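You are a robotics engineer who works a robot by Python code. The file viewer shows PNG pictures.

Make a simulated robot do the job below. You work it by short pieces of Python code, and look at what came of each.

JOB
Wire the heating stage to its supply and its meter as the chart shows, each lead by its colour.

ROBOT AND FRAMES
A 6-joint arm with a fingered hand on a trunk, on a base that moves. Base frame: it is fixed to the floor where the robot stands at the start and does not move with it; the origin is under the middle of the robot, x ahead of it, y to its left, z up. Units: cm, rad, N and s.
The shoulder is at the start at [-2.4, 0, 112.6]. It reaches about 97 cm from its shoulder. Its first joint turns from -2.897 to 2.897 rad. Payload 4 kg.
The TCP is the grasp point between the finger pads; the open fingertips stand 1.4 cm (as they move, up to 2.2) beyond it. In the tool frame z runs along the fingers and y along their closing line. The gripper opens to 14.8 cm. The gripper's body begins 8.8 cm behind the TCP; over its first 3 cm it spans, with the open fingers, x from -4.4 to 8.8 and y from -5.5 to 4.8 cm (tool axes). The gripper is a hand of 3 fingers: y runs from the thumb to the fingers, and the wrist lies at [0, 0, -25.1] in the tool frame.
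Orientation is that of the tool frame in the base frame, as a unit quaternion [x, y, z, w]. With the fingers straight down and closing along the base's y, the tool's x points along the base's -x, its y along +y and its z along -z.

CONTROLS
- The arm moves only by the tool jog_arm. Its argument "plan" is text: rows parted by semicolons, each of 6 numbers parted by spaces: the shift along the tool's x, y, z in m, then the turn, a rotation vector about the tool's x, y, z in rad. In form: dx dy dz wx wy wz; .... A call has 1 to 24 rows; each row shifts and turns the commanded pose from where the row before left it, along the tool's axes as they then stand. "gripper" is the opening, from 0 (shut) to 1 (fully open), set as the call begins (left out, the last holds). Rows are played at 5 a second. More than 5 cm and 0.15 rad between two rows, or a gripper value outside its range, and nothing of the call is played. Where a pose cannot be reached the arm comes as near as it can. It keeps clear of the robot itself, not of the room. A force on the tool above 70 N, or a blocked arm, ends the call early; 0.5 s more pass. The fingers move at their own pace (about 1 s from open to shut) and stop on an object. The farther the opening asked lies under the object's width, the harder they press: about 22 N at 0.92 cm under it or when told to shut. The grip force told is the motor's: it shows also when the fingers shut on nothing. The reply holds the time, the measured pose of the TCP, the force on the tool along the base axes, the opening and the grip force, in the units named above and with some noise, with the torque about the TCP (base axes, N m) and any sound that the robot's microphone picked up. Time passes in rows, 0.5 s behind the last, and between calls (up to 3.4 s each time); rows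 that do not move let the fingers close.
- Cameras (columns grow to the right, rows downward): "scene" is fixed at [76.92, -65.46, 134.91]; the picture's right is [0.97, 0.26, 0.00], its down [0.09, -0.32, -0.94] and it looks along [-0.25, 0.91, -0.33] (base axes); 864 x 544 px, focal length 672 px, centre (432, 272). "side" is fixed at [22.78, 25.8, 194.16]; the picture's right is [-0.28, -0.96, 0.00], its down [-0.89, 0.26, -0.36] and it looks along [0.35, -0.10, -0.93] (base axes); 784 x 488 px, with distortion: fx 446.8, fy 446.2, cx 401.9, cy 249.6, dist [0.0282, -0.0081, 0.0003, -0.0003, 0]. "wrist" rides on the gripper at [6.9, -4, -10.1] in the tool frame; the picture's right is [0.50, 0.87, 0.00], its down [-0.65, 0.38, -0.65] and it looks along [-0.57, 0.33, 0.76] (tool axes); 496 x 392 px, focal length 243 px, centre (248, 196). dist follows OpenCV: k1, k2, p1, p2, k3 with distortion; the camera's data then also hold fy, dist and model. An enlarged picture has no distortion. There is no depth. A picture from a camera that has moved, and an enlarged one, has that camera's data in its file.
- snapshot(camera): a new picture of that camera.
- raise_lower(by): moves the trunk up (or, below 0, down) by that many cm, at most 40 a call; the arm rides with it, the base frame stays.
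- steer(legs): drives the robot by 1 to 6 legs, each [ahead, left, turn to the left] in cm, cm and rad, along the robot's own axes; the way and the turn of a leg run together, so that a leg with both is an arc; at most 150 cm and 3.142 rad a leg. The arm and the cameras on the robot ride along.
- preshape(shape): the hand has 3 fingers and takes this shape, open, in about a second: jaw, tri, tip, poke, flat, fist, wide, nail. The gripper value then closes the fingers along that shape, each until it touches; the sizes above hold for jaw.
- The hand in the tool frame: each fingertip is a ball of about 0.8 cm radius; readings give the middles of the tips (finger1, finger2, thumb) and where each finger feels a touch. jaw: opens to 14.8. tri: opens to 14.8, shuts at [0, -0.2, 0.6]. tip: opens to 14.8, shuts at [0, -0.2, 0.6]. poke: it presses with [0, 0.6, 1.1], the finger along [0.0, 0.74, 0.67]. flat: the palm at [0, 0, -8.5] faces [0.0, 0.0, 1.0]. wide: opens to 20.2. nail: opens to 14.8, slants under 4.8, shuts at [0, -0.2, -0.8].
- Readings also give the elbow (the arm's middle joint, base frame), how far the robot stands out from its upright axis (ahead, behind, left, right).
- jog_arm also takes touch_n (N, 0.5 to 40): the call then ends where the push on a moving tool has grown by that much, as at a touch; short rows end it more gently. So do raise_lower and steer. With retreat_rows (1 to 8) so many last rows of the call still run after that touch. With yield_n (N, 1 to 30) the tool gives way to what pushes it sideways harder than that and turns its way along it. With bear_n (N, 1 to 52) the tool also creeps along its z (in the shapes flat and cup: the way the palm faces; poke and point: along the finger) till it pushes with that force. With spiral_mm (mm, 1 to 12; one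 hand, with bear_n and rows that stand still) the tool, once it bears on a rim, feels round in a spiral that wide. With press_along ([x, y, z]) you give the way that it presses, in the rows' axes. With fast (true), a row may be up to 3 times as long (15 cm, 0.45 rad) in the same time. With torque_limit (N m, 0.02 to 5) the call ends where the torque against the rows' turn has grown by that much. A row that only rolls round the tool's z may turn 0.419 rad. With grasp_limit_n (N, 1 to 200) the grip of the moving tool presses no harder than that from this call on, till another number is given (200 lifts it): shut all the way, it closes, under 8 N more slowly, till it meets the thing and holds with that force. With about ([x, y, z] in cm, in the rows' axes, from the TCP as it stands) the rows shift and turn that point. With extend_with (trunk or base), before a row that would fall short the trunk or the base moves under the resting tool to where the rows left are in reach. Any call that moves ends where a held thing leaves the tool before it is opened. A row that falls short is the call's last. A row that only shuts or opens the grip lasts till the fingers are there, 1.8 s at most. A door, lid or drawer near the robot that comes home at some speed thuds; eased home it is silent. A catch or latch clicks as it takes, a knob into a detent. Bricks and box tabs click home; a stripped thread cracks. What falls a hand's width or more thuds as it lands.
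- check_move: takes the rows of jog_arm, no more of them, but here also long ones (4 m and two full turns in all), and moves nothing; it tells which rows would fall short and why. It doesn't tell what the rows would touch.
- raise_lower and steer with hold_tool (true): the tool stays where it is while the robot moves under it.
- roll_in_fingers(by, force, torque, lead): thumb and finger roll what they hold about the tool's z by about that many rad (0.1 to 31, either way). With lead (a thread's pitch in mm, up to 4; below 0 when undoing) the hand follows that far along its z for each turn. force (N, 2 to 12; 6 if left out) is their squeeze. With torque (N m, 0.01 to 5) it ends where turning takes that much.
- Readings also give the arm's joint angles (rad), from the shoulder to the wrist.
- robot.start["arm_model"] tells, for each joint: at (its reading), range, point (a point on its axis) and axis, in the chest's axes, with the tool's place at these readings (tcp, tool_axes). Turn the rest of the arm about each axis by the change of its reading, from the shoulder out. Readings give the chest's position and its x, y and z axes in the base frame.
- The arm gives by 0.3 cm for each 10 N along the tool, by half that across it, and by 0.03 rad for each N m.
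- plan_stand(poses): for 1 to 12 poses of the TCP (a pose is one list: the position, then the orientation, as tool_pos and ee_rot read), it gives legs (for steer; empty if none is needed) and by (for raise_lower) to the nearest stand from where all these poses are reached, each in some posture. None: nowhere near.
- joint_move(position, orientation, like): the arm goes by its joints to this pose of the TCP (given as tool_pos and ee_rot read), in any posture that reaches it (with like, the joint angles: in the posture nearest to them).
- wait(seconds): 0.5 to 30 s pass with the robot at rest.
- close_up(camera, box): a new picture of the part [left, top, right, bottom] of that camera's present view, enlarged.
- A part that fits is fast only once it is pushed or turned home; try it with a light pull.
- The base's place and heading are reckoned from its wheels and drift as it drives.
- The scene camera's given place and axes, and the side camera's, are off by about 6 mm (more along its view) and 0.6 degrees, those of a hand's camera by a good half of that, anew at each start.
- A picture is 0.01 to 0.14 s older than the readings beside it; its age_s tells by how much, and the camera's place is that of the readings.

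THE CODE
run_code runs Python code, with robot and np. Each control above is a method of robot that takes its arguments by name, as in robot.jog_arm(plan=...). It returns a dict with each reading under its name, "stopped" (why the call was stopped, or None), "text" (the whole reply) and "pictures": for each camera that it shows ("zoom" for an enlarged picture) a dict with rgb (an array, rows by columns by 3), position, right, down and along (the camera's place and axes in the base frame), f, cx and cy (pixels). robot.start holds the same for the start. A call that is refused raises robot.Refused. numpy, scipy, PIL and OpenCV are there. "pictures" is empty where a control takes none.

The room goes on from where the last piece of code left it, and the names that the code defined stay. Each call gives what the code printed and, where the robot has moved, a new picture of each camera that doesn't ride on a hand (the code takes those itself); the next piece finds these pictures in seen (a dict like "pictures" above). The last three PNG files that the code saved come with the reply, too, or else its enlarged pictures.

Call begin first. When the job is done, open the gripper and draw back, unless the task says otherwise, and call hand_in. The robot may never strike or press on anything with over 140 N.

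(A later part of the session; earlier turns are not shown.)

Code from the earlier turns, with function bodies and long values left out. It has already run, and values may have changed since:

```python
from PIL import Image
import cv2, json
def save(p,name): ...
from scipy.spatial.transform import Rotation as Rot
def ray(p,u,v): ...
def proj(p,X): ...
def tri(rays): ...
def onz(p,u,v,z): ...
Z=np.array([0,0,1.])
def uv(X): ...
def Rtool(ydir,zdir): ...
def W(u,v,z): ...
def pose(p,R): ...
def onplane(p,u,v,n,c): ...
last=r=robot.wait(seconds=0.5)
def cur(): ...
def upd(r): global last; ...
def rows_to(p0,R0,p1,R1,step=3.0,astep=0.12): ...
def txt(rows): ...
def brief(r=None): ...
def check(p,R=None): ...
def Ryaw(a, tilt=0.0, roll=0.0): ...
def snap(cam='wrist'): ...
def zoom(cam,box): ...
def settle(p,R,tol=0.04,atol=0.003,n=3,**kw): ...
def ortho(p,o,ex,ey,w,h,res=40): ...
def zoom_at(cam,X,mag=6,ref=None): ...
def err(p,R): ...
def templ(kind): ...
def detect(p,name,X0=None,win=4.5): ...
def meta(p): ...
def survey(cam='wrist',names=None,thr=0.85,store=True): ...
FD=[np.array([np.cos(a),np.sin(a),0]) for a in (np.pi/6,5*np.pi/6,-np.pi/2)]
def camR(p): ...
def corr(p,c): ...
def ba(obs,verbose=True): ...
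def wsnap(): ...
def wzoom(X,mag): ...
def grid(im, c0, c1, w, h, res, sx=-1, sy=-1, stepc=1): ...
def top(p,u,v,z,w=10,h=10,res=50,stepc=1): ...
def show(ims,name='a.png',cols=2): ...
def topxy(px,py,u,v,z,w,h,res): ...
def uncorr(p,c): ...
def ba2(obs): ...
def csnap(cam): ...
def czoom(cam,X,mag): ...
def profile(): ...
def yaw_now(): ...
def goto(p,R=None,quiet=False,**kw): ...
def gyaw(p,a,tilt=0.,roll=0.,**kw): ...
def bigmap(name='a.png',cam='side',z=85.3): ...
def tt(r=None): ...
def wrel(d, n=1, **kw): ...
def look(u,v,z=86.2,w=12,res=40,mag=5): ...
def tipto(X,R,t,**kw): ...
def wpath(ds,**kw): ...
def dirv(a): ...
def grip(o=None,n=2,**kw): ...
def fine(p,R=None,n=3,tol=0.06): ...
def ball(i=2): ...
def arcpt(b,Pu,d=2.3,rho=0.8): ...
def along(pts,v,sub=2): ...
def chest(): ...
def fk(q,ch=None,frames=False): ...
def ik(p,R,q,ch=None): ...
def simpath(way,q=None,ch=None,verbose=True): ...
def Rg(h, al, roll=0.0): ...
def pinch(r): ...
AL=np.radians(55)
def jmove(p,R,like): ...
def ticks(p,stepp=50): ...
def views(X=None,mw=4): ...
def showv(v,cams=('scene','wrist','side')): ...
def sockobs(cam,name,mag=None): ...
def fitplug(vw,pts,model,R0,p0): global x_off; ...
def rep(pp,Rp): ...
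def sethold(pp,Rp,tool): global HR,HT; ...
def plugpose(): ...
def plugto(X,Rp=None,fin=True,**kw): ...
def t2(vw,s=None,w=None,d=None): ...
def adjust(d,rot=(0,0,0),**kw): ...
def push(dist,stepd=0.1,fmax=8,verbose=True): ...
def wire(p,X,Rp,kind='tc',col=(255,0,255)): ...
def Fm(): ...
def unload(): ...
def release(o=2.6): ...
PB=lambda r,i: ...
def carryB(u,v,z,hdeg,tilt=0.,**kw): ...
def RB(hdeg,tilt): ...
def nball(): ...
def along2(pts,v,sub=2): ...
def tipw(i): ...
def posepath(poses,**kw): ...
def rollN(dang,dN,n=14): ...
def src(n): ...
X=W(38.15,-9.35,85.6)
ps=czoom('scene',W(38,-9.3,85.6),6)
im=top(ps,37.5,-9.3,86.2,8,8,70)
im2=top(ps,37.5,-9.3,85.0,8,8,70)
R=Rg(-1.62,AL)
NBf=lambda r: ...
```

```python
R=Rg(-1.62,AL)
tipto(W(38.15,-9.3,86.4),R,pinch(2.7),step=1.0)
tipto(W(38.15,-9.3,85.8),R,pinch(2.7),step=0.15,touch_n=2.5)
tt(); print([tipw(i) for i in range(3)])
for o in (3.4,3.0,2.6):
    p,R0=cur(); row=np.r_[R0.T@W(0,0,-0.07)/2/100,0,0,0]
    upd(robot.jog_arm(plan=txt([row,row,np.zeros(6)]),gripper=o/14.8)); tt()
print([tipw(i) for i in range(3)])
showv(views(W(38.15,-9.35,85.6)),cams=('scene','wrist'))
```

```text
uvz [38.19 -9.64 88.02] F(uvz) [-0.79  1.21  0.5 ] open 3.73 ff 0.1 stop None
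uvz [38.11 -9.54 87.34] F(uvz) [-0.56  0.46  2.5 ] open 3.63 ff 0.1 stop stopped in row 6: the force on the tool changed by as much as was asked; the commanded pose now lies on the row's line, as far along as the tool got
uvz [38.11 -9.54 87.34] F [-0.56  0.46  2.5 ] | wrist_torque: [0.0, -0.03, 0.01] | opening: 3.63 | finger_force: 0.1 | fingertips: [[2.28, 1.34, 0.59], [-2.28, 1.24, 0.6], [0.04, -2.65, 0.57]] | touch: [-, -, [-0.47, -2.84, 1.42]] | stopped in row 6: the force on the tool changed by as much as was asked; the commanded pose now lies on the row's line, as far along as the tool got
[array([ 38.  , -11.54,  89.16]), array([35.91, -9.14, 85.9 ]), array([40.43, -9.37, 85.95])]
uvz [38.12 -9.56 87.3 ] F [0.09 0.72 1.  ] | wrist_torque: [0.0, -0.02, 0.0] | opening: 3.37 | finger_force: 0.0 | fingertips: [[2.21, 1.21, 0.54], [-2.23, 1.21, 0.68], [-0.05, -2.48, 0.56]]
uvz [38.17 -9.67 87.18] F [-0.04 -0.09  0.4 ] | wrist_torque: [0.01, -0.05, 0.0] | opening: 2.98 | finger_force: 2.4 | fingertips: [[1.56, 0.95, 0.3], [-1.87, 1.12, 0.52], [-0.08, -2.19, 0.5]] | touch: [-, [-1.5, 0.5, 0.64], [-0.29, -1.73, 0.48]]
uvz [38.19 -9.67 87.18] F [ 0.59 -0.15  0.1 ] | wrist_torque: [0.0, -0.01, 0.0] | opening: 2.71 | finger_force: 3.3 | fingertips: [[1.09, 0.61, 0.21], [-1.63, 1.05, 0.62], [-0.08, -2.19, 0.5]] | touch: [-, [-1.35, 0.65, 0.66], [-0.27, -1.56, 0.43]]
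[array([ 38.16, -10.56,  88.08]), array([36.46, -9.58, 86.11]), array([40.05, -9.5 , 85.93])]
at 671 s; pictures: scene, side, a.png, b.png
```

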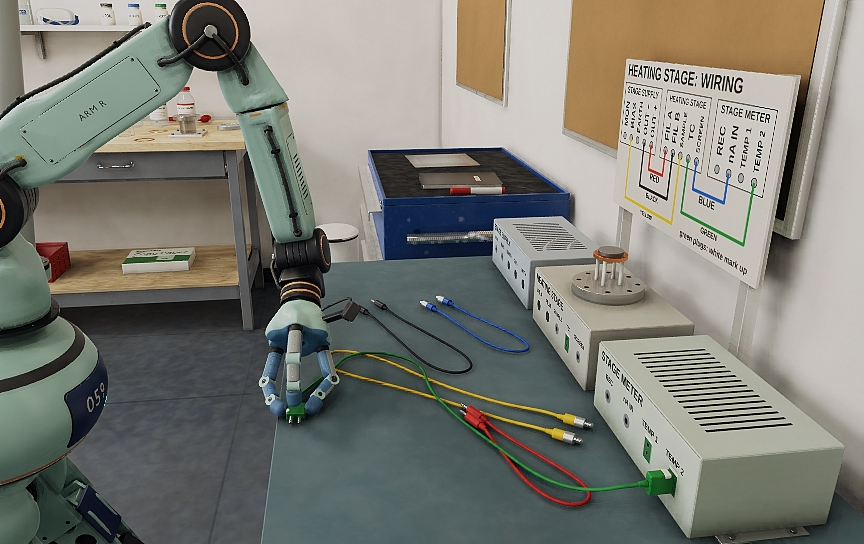

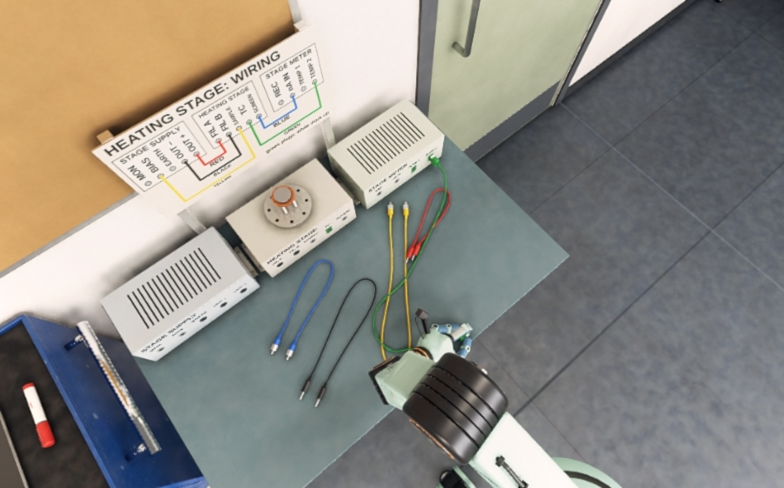

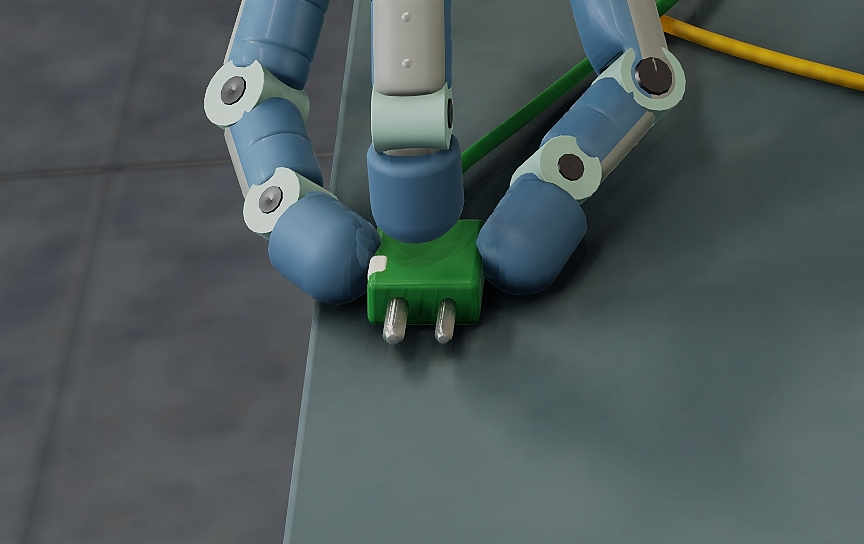

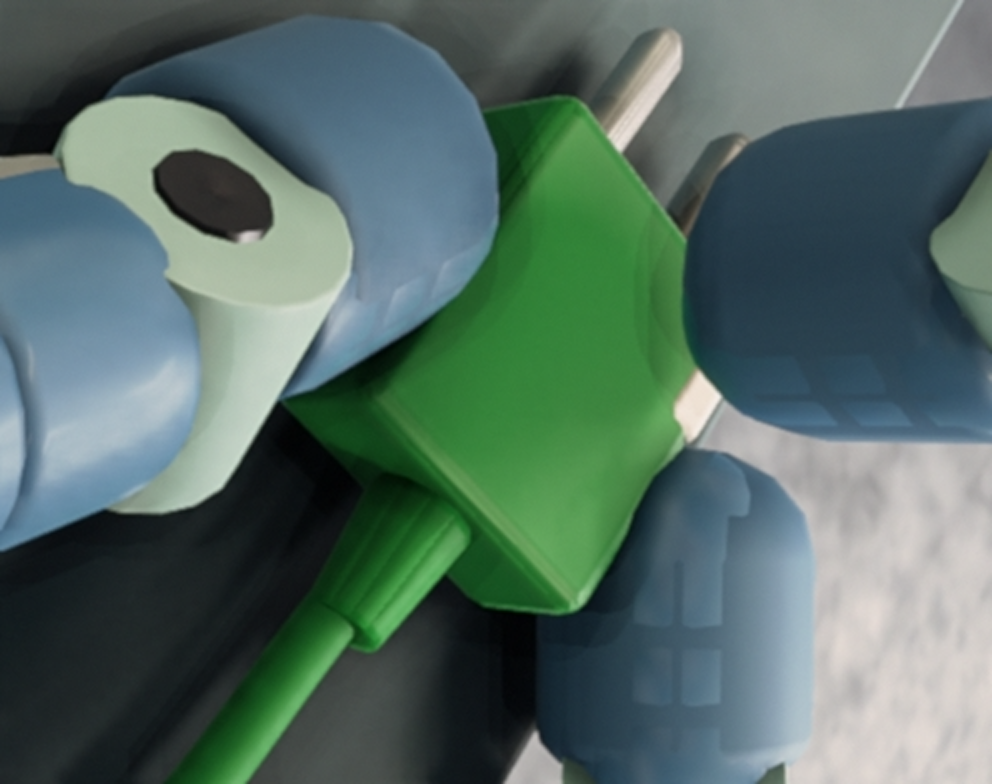

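```python
p0,R0=cur()
goto(p0+W(0,0,0.25),R0,step=0.15)
Rn=Rot.from_rotvec(Z*0.04).as_matrix()@R0
goto(p0+W(-2.3,0,0.25),Rn,step=0.3)
goto(p0+W(-2.3,0,0.0),Rn,step=0.1)
tt();print([tipw(i) for i in range(3)])
ps=czoom('scene',W(36,-9.3,85.6),6)
im=top(ps,36.5,-9.3,86.2,8,8,70)
im2=top(ps,36.5,-9.3,85.0,8,8,70)
show([ps],'a.png')
show([im,im2],'c.png')
```

```text
uvz [38.11 -9.58 87.39] F(uvz) [ 0.22 -0.75 -0.2 ] open 2.77 ff 3.4 stop None
uvz [35.94 -9.67 87.35] F(uvz) [ 0.51 -0.33  0.2 ] open 2.76 ff 3.0 stop None
uvz [35.92 -9.52 87.28] F(uvz) [-0.3   0.56 -0.7 ] open 2.83 ff 3.3 stop None
uvz [35.92 -9.52 87.28] F [-0.3   0.56 -0.7 ] | wrist_torque: [0.01, 0.03, -0.02] | opening: 2.83 | finger_force: 3.3 | fingertips: [[1.6, 1.03, 0.47], [-1.91, 1.1, 0.58], [-0.04, -2.25, 0.67]] | touch: [-, [-1.71, 0.46, 0.58], [-0.3, -1.78, 0.54]]
[array([ 35.82, -11.  ,  88.56]), array([34.01, -9.33, 86.05]), array([37.84, -9.43, 85.94])]
at 674 s; pictures: scene, side, a.png, c.png
```

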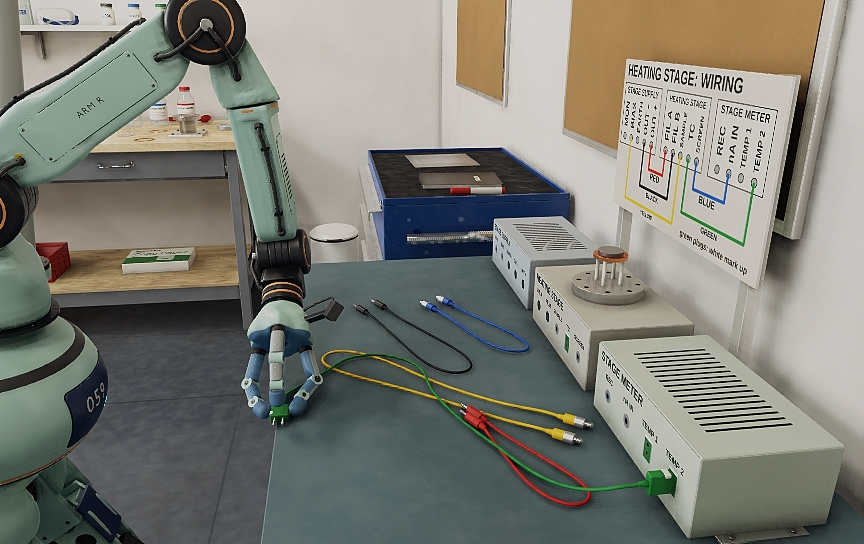

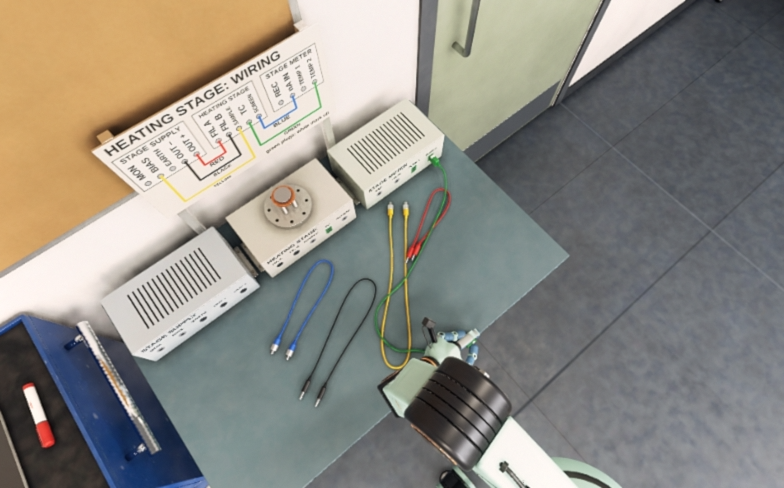

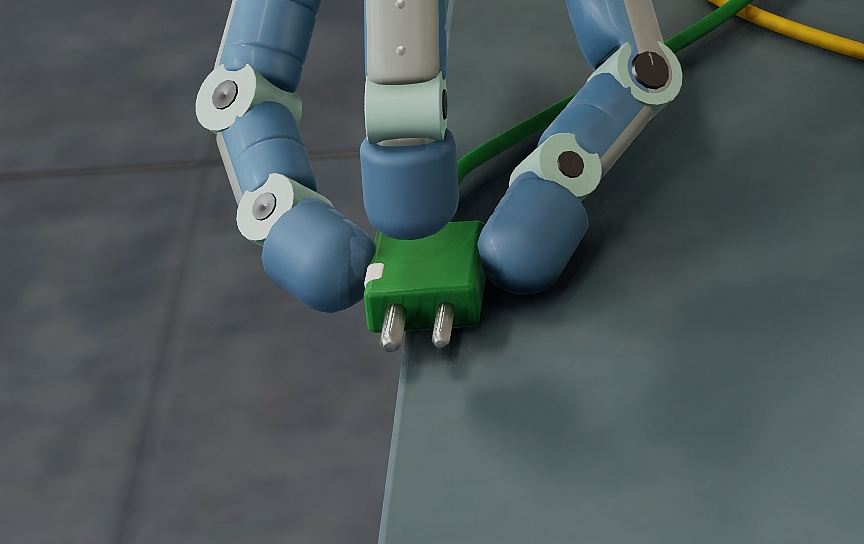

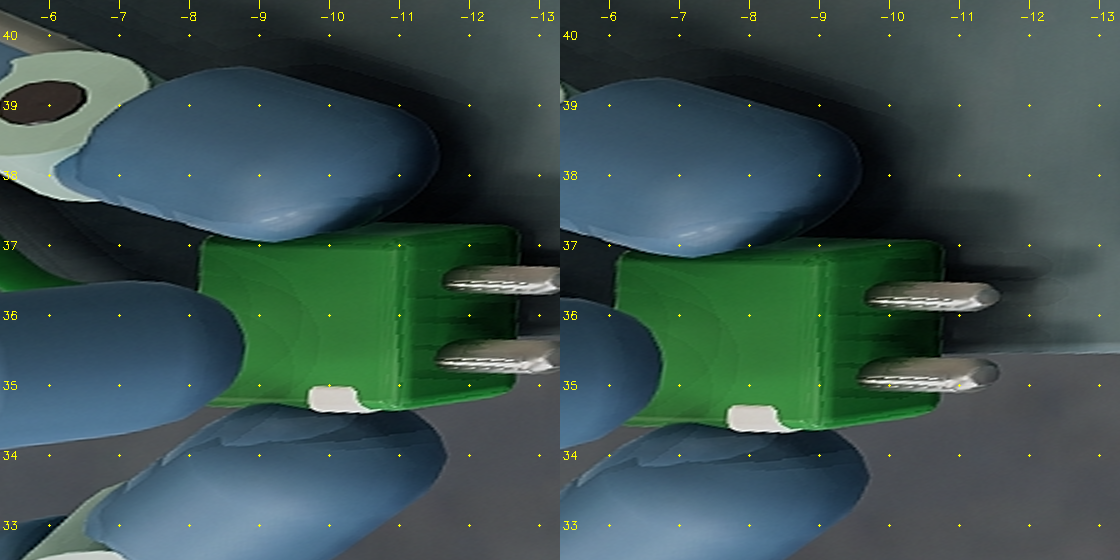

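```python
p0,R0=cur()
goto(p0+W(0,0,-0.04),R0,step=0.1)
grip(3.8,3); tt()
wrel((0,0,1.5),4); wrel((-0.5,0,4),4)
ps=czoom('scene',W(36,-9.3,85.6),6)
im=top(ps,36.5,-9.3,86.2,8,8,70)
im2=top(ps,36.5,-9.3,85.0,8,8,70)
show([im,im2],'c.png')
RO=np.radians(56)
Rr=Rg(-1.59,AL,RO)
grip(3.0,3)
tipto(W(33.3,-8.8,89.5),Rr,NBf(2.25))
tt();print([tipw(i) for i in range(3)])
showv(views(W(35.5,-9.35,86.6)),cams=('scene','wrist'))
```

```text
uvz [35.8  -9.71 87.15] F(uvz) [ 0.26  0.1  -0.3 ] open 2.76 ff 6.3 stop None
uvz [35.77 -9.7  87.2 ] F [-0.32 -0.08  1.16] | wrist_torque: [0.0, -0.06, -0.02] | opening: 3.7 | finger_force: 0.1 | fingertips: [[1.43, 0.81, 0.26], [-2.12, 1.4, 0.63], [0.0, -2.54, 0.52]] | touch: [-, -, [-0.52, -2.59, 1.36]]
uvz [33.56 -8.94 91.79] F(uvz) [0.22 0.77 0.2 ] open 3.0 ff 0.0 stop None
uvz [33.56 -8.94 91.79] F [0.22 0.77 0.2 ] | wrist_torque: [0.0, 0.01, 0.0] | opening: 3.0 | finger_force: 0.0 | fingertips: [[1.91, 1.08, 0.56], [-2.02, 1.16, 0.57], [-0.02, -2.25, 0.62]]
[array([ 32.33, -10.64,  92.63]), array([33.5 , -8.74, 89.4 ]), array([35.71, -8.82, 92.68])]
at 682 s; pictures: scene, side, c.png, a.png, b.png
```

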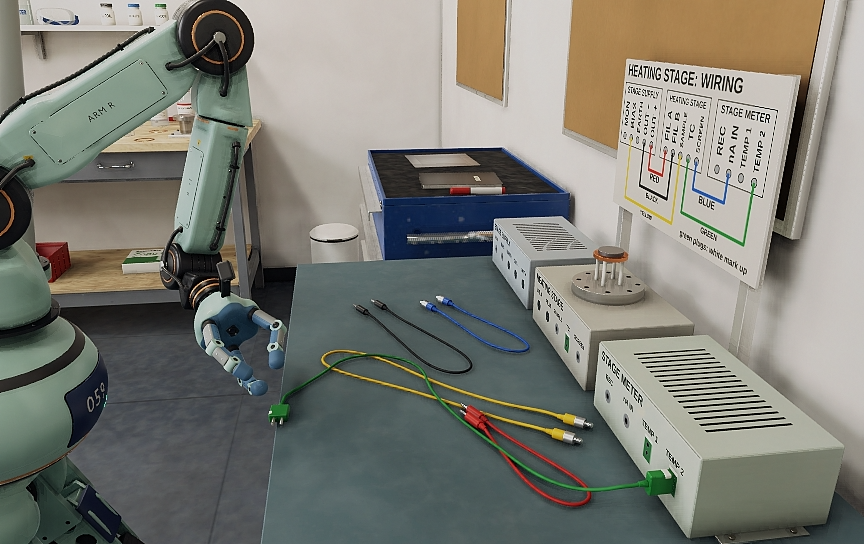

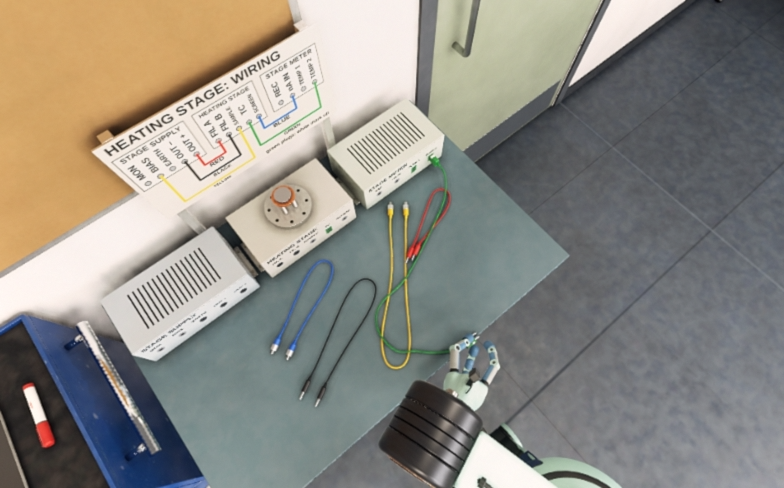

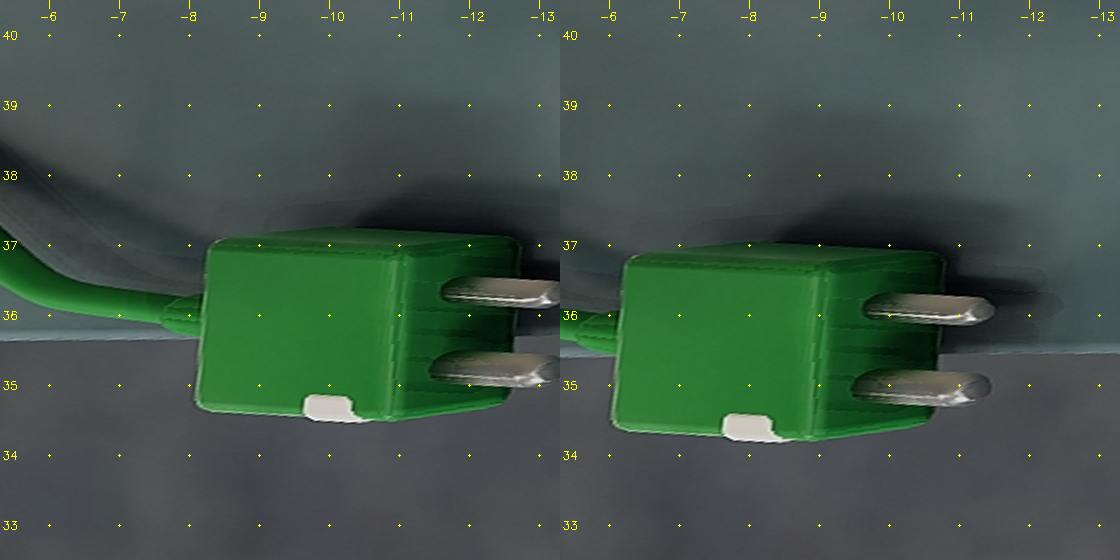

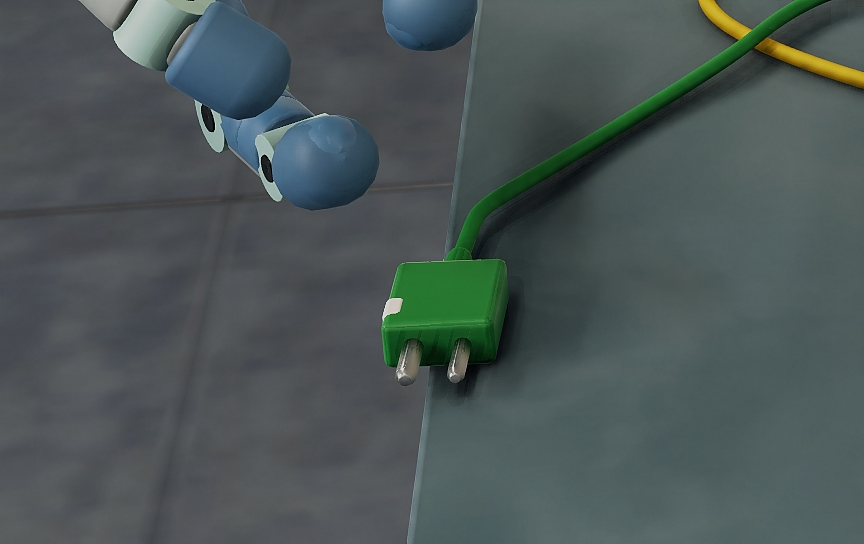

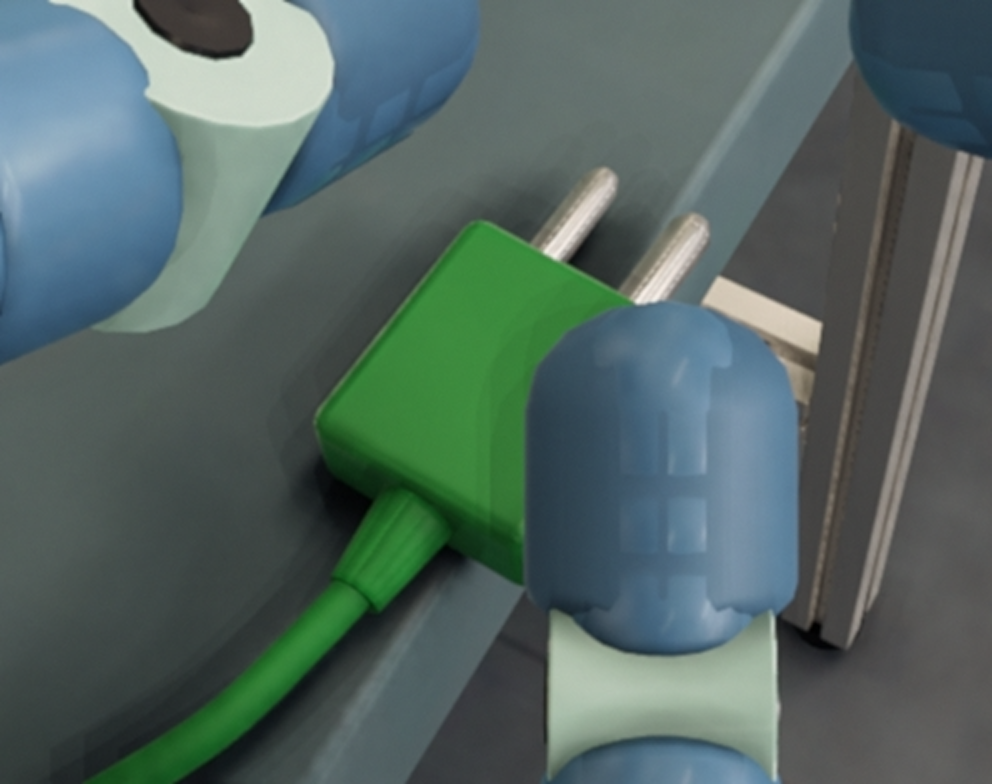

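```python
NB=np.array(last['fingertips'][1]); print(NB)
tipto(W(33.4,-8.8,86.5),Rr,NB,step=0.8)
tipto(W(33.4,-8.8,84.0),Rr,NB,step=0.3,touch_n=2.5)
tt();print([tipw(i) for i in range(3)])
if not last['stopped']:
    tipto(W(34.3,-8.8,84.0),Rr,NB,step=0.15,touch_n=2.5)
    tt();print([tipw(i) for i in range(3)])
showv(views(W(35.5,-9.35,85.6)),cams=('scene','wrist'))
```

```text
[-2.02  1.16  0.57]
uvz [33.32 -9.1  88.91] F(uvz) [-0.09  0.04 -0.1 ] open 3.0 ff 0.0 stop None
uvz [33.56 -8.89 86.37] F(uvz) [ 0.12  1.04 -0.1 ] open 3.0 ff 0.1 stop None
uvz [33.56 -8.89 86.37] F [ 0.12  1.04 -0.1 ] | wrist_torque: [0.01, -0.01, 0.0] | opening: 3.0 | finger_force: 0.1 | fingertips: [[1.91, 1.08, 0.56], [-2.02, 1.16, 0.57], [-0.02, -2.25, 0.62]]
[array([ 32.31, -10.57,  87.22]), array([33.5 , -8.68, 83.98]), array([35.72, -8.79, 87.25])]
uvz [34.36 -9.11 86.38] F(uvz) [-0.09 -0.72  1.1 ] open 3.0 ff 0.0 stop None
uvz [34.36 -9.11 86.38] F [-0.09 -0.72  1.1 ] | wrist_torque: [-0.03, 0.05, 0.02] | opening: 3.0 | finger_force: 0.0 | fingertips: [[1.91, 1.08, 0.56], [-2.02, 1.16, 0.57], [-0.02, -2.25, 0.62]]
[array([ 33.11, -10.8 ,  87.22]), array([34.3 , -8.91, 83.99]), array([36.52, -9.01, 87.26])]
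at 687 s; pictures: scene, side, a.png, b.png
```

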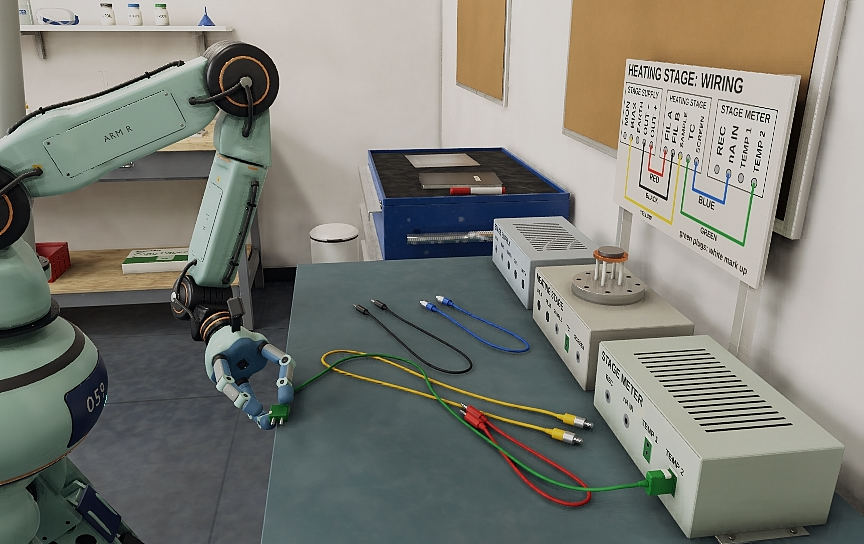

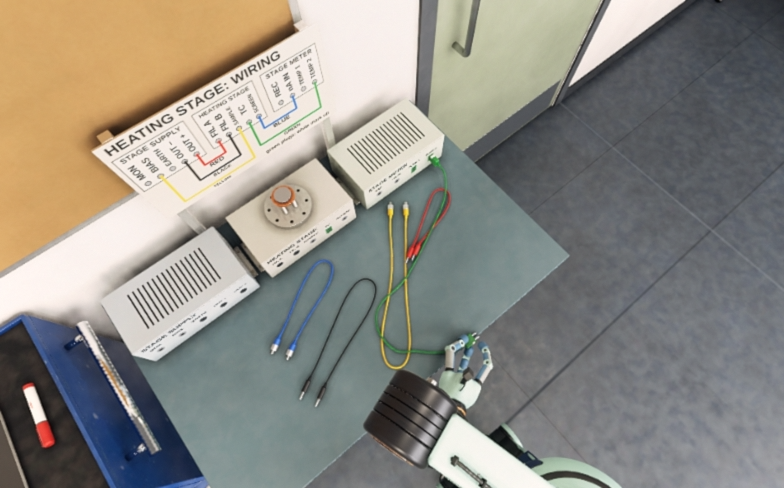

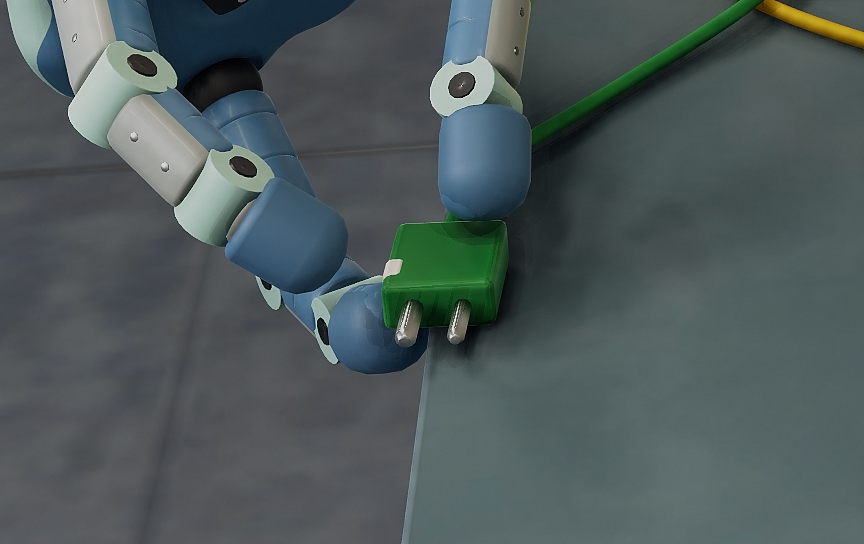

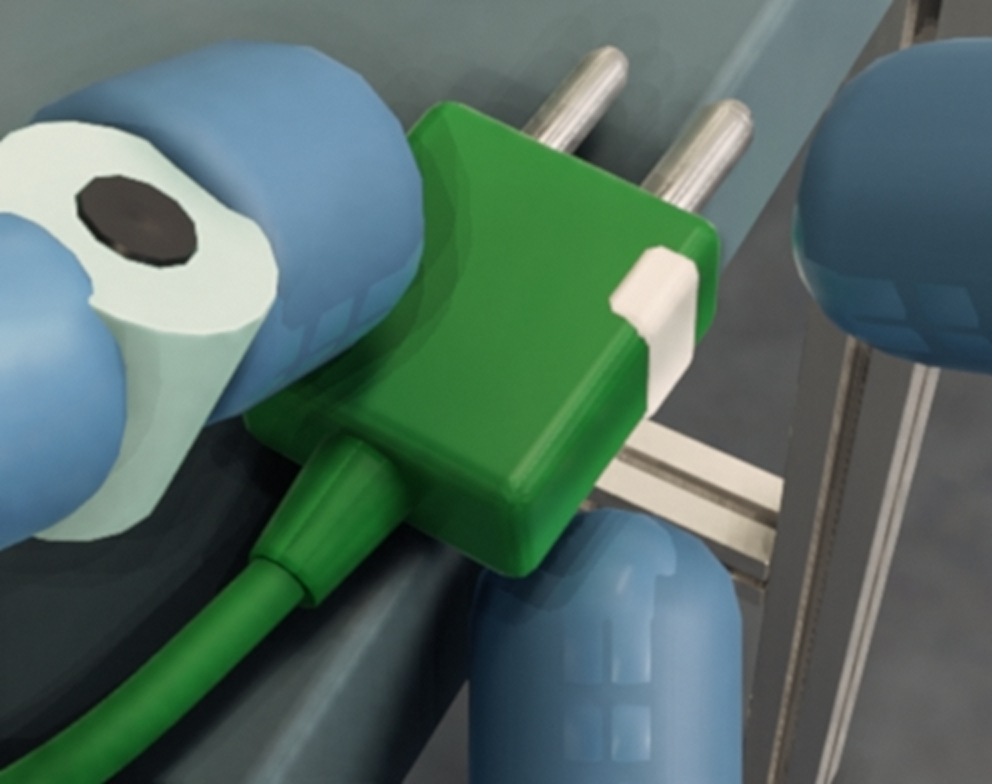

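```python
tipto(W(34.65,-8.8,84.05),Rr,NB,step=0.1,touch_n=2.0)
tt();print([tipw(i) for i in range(3)])
def closeN(o,Nw,n=3):
    # close to opening o while putting N at Nw (bench coords)
    r=(o+1.6)/2; nb=NBf(r); p,R0=cur(); pt=W(*Nw)-Rr@nb
    row=np.r_[R0.T@(pt-p)/n/100,0,0,0]
    upd(robot.jog_arm(plan=txt([row]*n+[np.zeros(6)]),gripper=o/14.8)); tt(); print('   ',[tipw(i) for i in range(3)])
closeN(2.6,(34.62,-8.8,84.15))
showv(views(W(35.5,-9.35,85.6)),cams=('scene','wrist'))
```

```text
uvz [34.77 -8.87 86.41] F(uvz) [-1.18 -1.23  0.4 ] open 3.0 ff 0.0 stop None
uvz [34.77 -8.87 86.41] F [-1.18 -1.23  0.4 ] | wrist_torque: [-0.04, 0.04, 0.03] | opening: 3.0 | finger_force: 0.0 | fingertips: [[1.91, 1.08, 0.56], [-1.98, 1.25, 0.61], [-0.02, -2.25, 0.62]] | touch: [-, [-2.02, 0.86, 1.6], -]
[array([ 33.53, -10.58,  87.23]), array([34.66, -8.73, 84.  ]), array([36.92, -8.76, 87.31])]
uvz [34.65 -8.96 86.41] F [-0.28  0.12  0.5 ] | wrist_torque: [0.06, 0.03, -0.01] | opening: 2.56 | finger_force: 0.1 | fingertips: [[1.82, 1.15, 0.59], [-1.99, 1.16, 0.67], [0.02, -2.15, 0.56]] | touch: [-, [-2.06, 0.72, 1.58], -]
    [array([ 33.39, -10.67,  87.12]), array([34.64, -8.84, 84.01]), array([36.68, -8.85, 87.31])]
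at 690 s; pictures: scene, side, a.png, b.png
```

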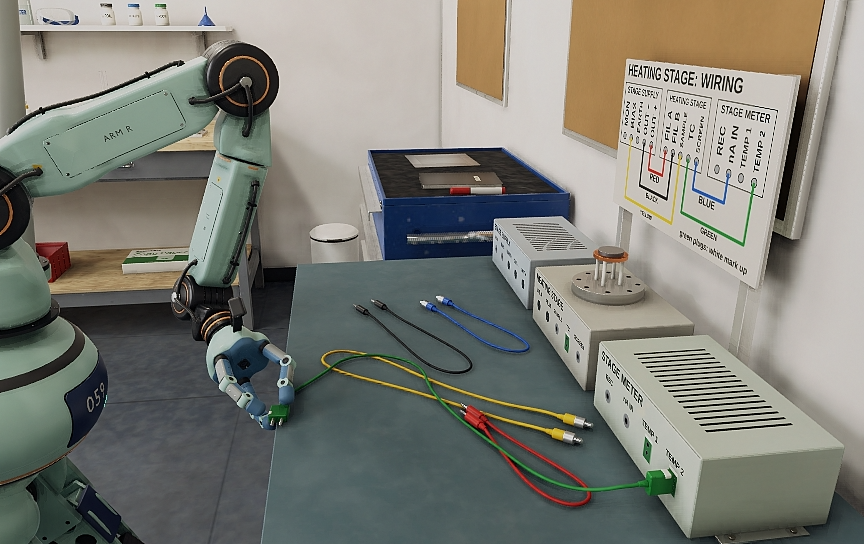

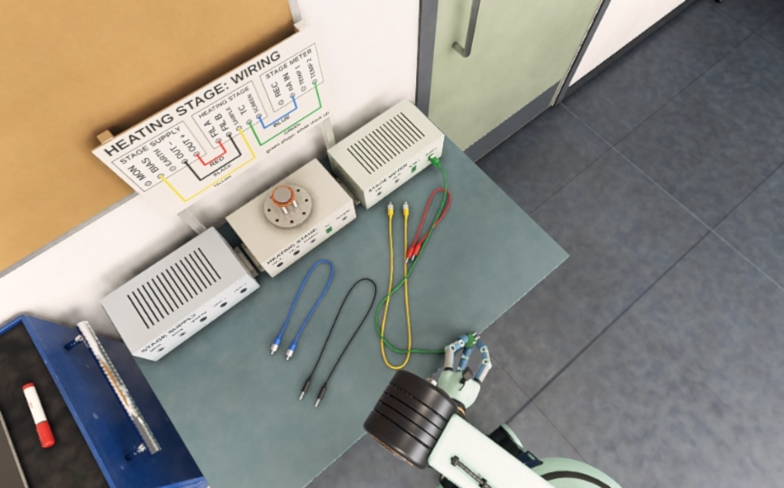

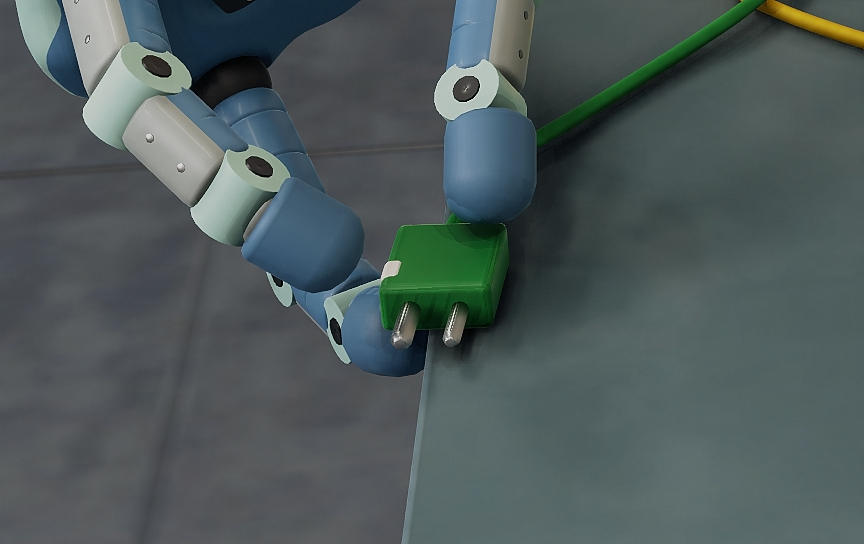

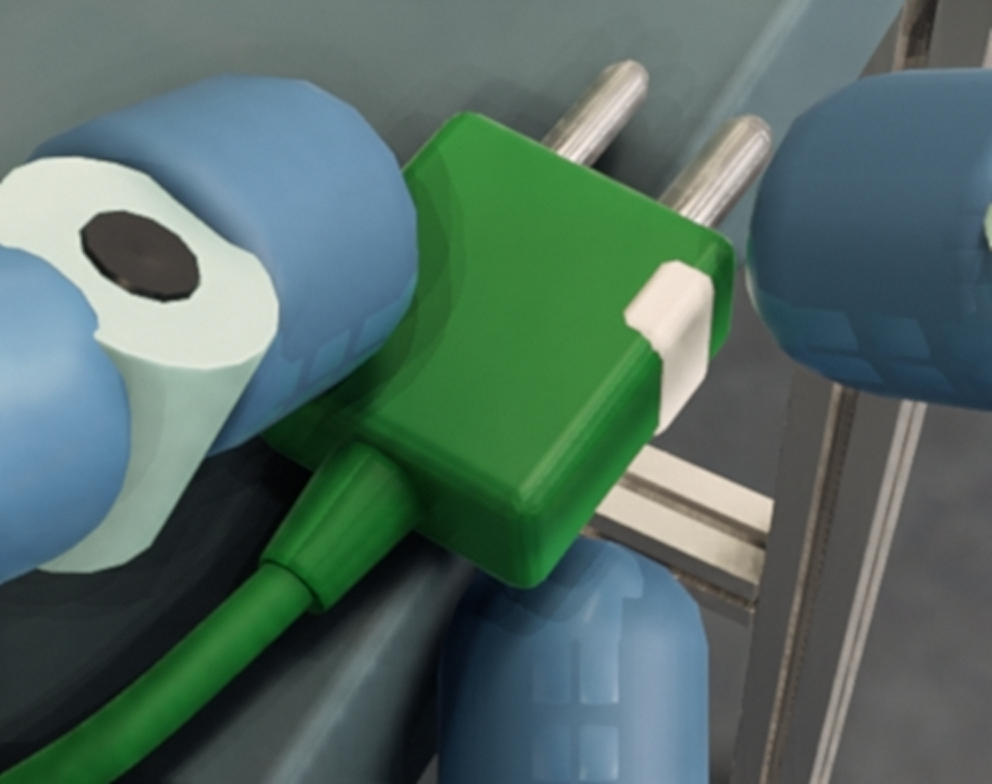

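```python
wrel((-0.12,0,0.15),2); tt()
closeN(2.1,(34.55,-8.8,84.4))
v1=views(W(35.5,-9.35,85.9))
showv(v1,cams=('scene','wrist'))
```

```text
uvz [34.55 -9.13 86.59] F [ 0.14 -0.93 -0.7 ] | wrist_torque: [-0.02, 0.0, 0.03] | opening: 2.58 | finger_force: 0.0 | fingertips: [[1.82, 1.15, 0.59], [-1.8, 1.09, 0.66], [0.02, -2.15, 0.56]]
uvz [34.46 -8.86 86.26] F [0.66 0.26 0.9 ] | wrist_torque: [0.0, -0.03, 0.0] | opening: 2.08 | finger_force: 1.6 | fingertips: [[1.23, 0.69, 0.41], [-1.45, 0.88, 0.45], [-0.01, -1.73, 0.47]] | touch: [-, [-0.89, 0.42, 0.2], [-0.56, -1.36, 0.74]]
    [array([33.69, -9.99, 86.78]), array([34.41, -8.76, 84.51]), array([36.11, -8.77, 86.95])]
at 692 s; pictures: scene, side, a.png, b.png
```

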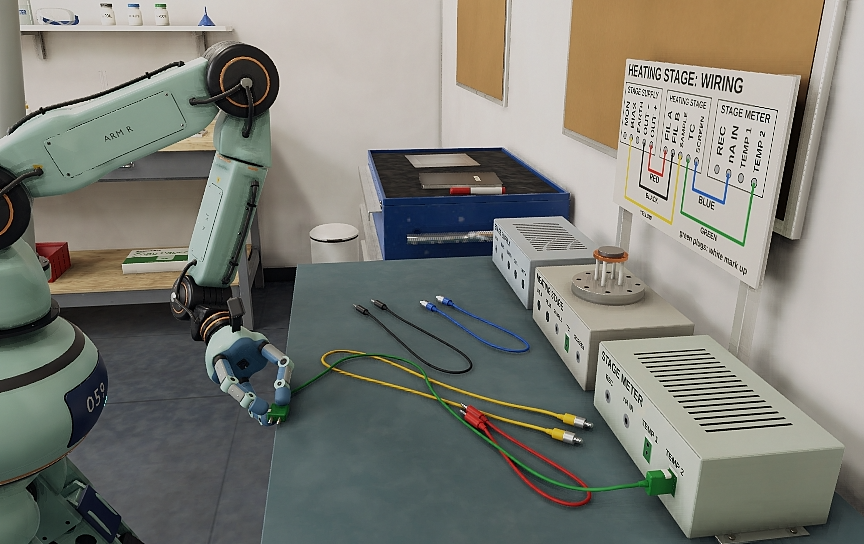

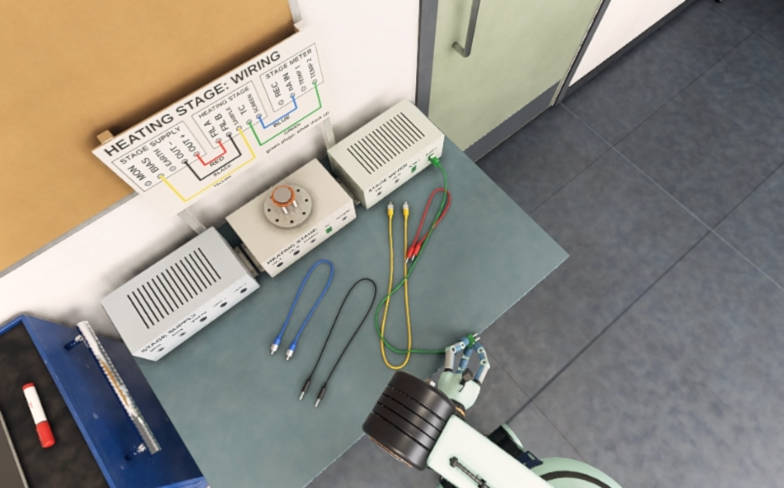

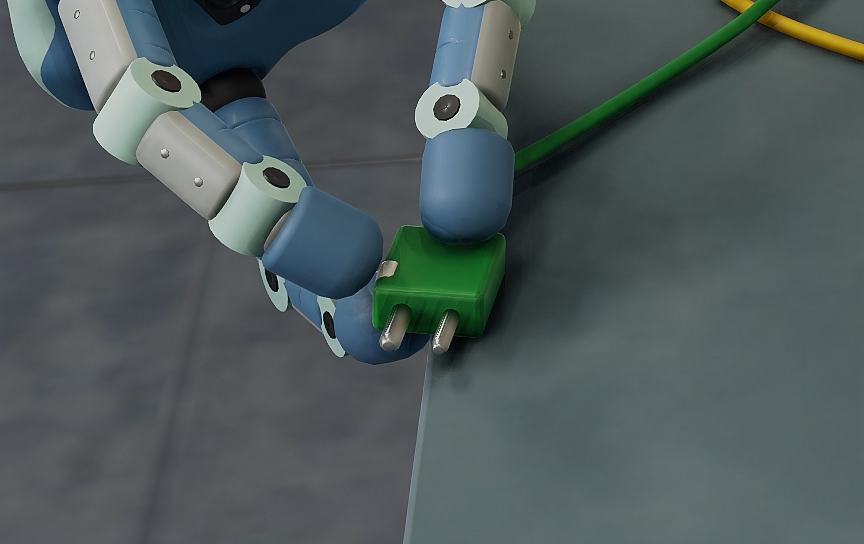

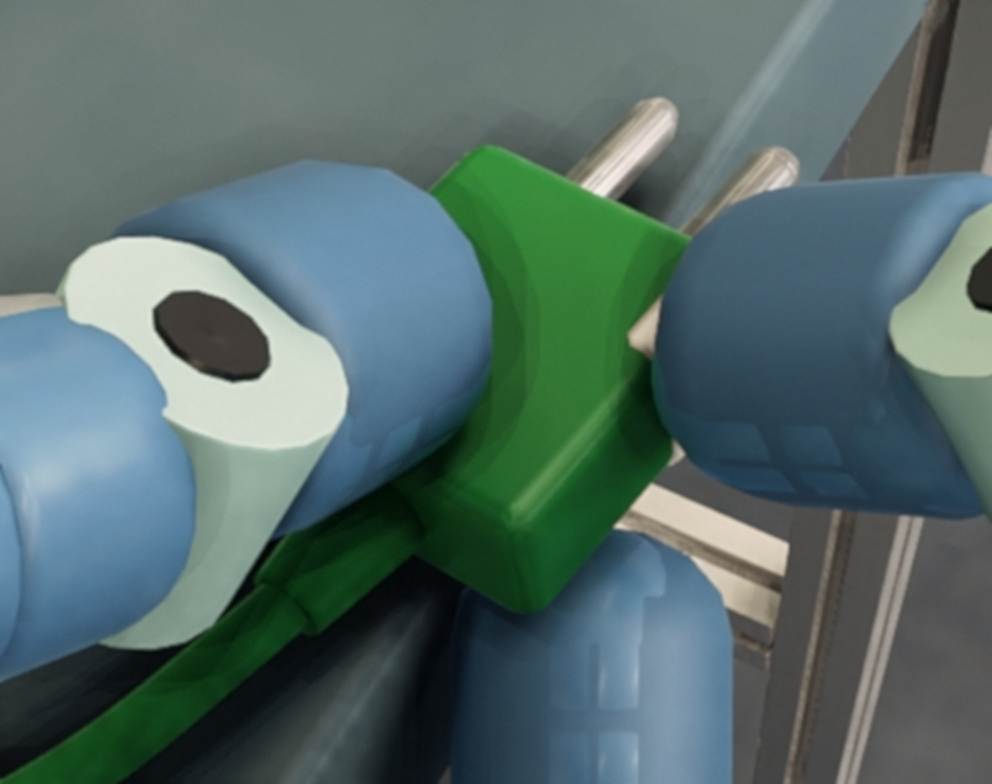

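```python
def relg(d,o,n=3):
    p,R0=cur(); row=np.r_[R0.T@W(*d)/n/100,0,0,0]
    upd(robot.jog_arm(plan=txt([row]*n+[np.zeros(6)]),gripper=o/14.8)); tt(); print('   ',[tipw(i) for i in range(3)])
relg((0.08,0,0.35),1.75,3)
v1=views(W(35.5,-9.35,85.9))
showv(v1,cams=('scene','wrist'))
```

```text
uvz [34.64 -8.73 86.62] F [ 0.95 -0.08  0.1 ] | wrist_torque: [0.0, -0.01, 0.0] | opening: 1.67 | finger_force: 1.2 | fingertips: [[1.09, 0.63, 0.32], [-1.2, 0.77, 0.52], [0.01, -1.57, 0.6]] | touch: [-, [-0.81, 0.3, 0.44], [-0.51, -1.04, 0.72]]
    [array([33.92, -9.71, 87.08]), array([34.63, -8.77, 85.1 ]), array([36.21, -8.8 , 87.21])]
at 693 s; pictures: scene, side, a.png, b.png
```

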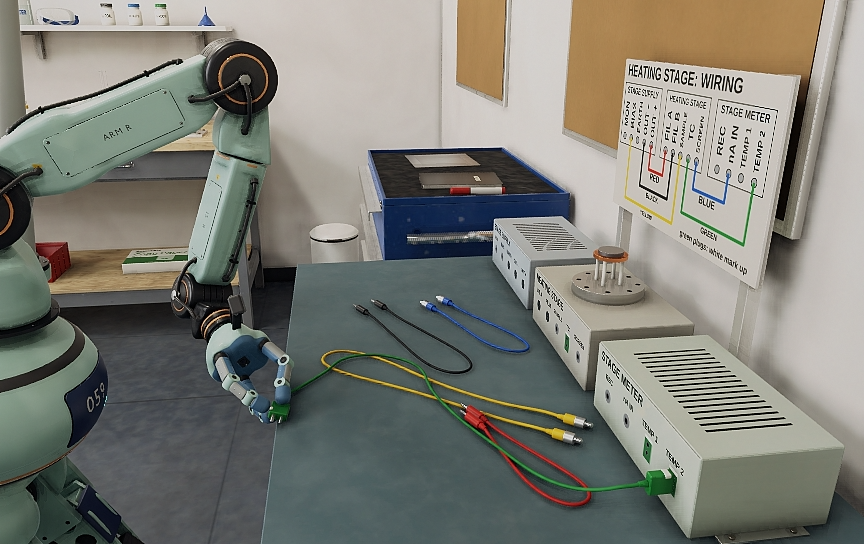

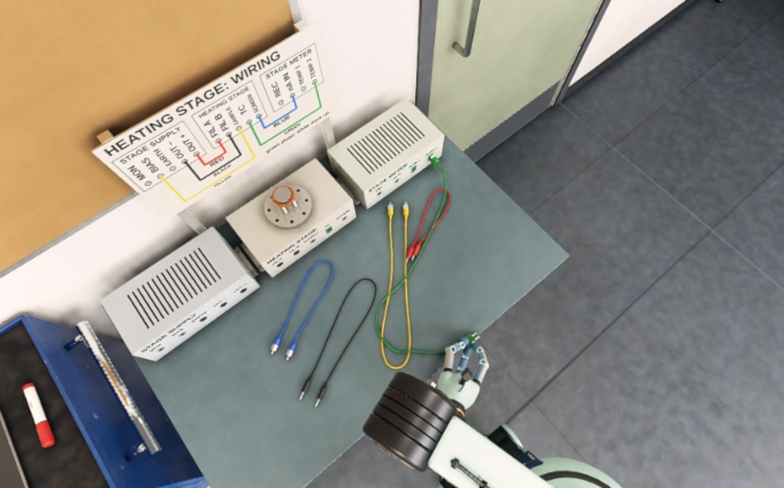

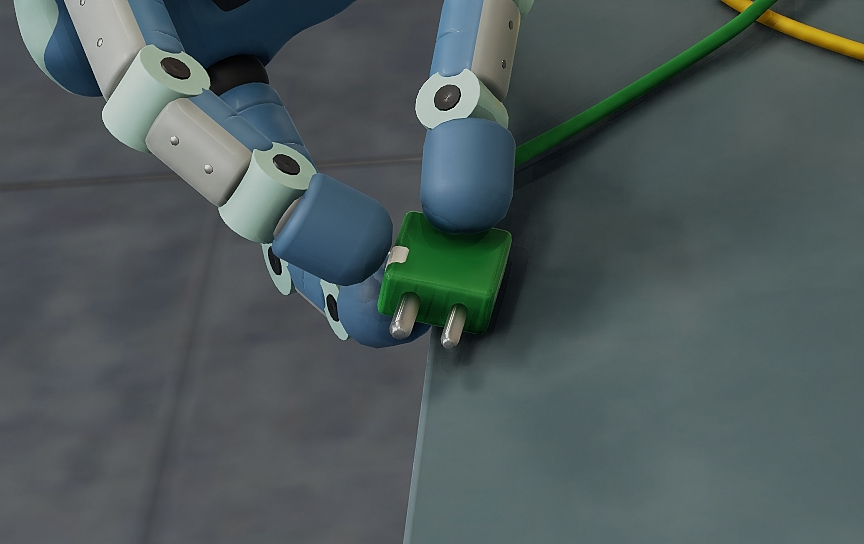

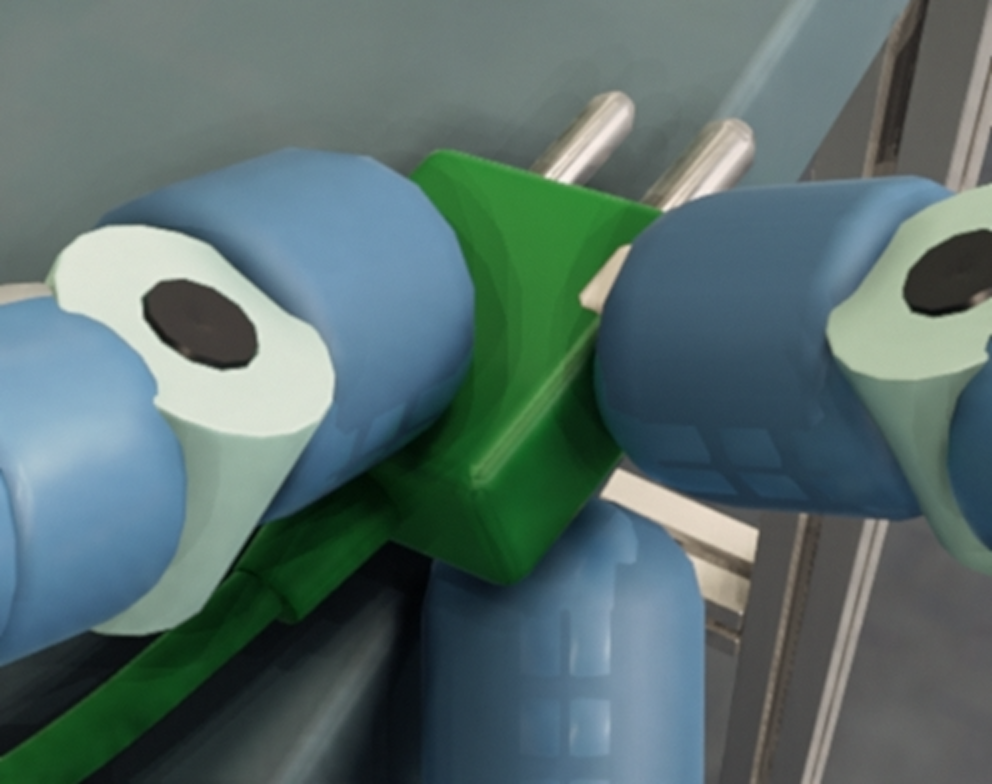

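```python
relg((0.12,0,0.2),1.35,3)
v1=views(W(35.5,-9.35,86.2))
showv(v1,cams=('scene','wrist'))
```

```text
uvz [34.69 -8.74 86.85] F [0.34 0.29 0.9 ] | wrist_torque: [0.02, 0.05, -0.02] | opening: 1.48 | finger_force: 3.1 | fingertips: [[0.81, 0.5, 0.38], [-1.18, 0.86, 0.51], [0.01, -1.44, 0.46]] | touch: [[0.77, 0.01, 1.18], [-0.78, 0.31, 0.41], [-0.45, -1.07, 0.64]]
    [array([34.19, -9.59, 87.14]), array([34.59, -8.81, 85.31]), array([36.09, -8.74, 87.42])]
at 694 s; pictures: scene, side, a.png, b.png
```

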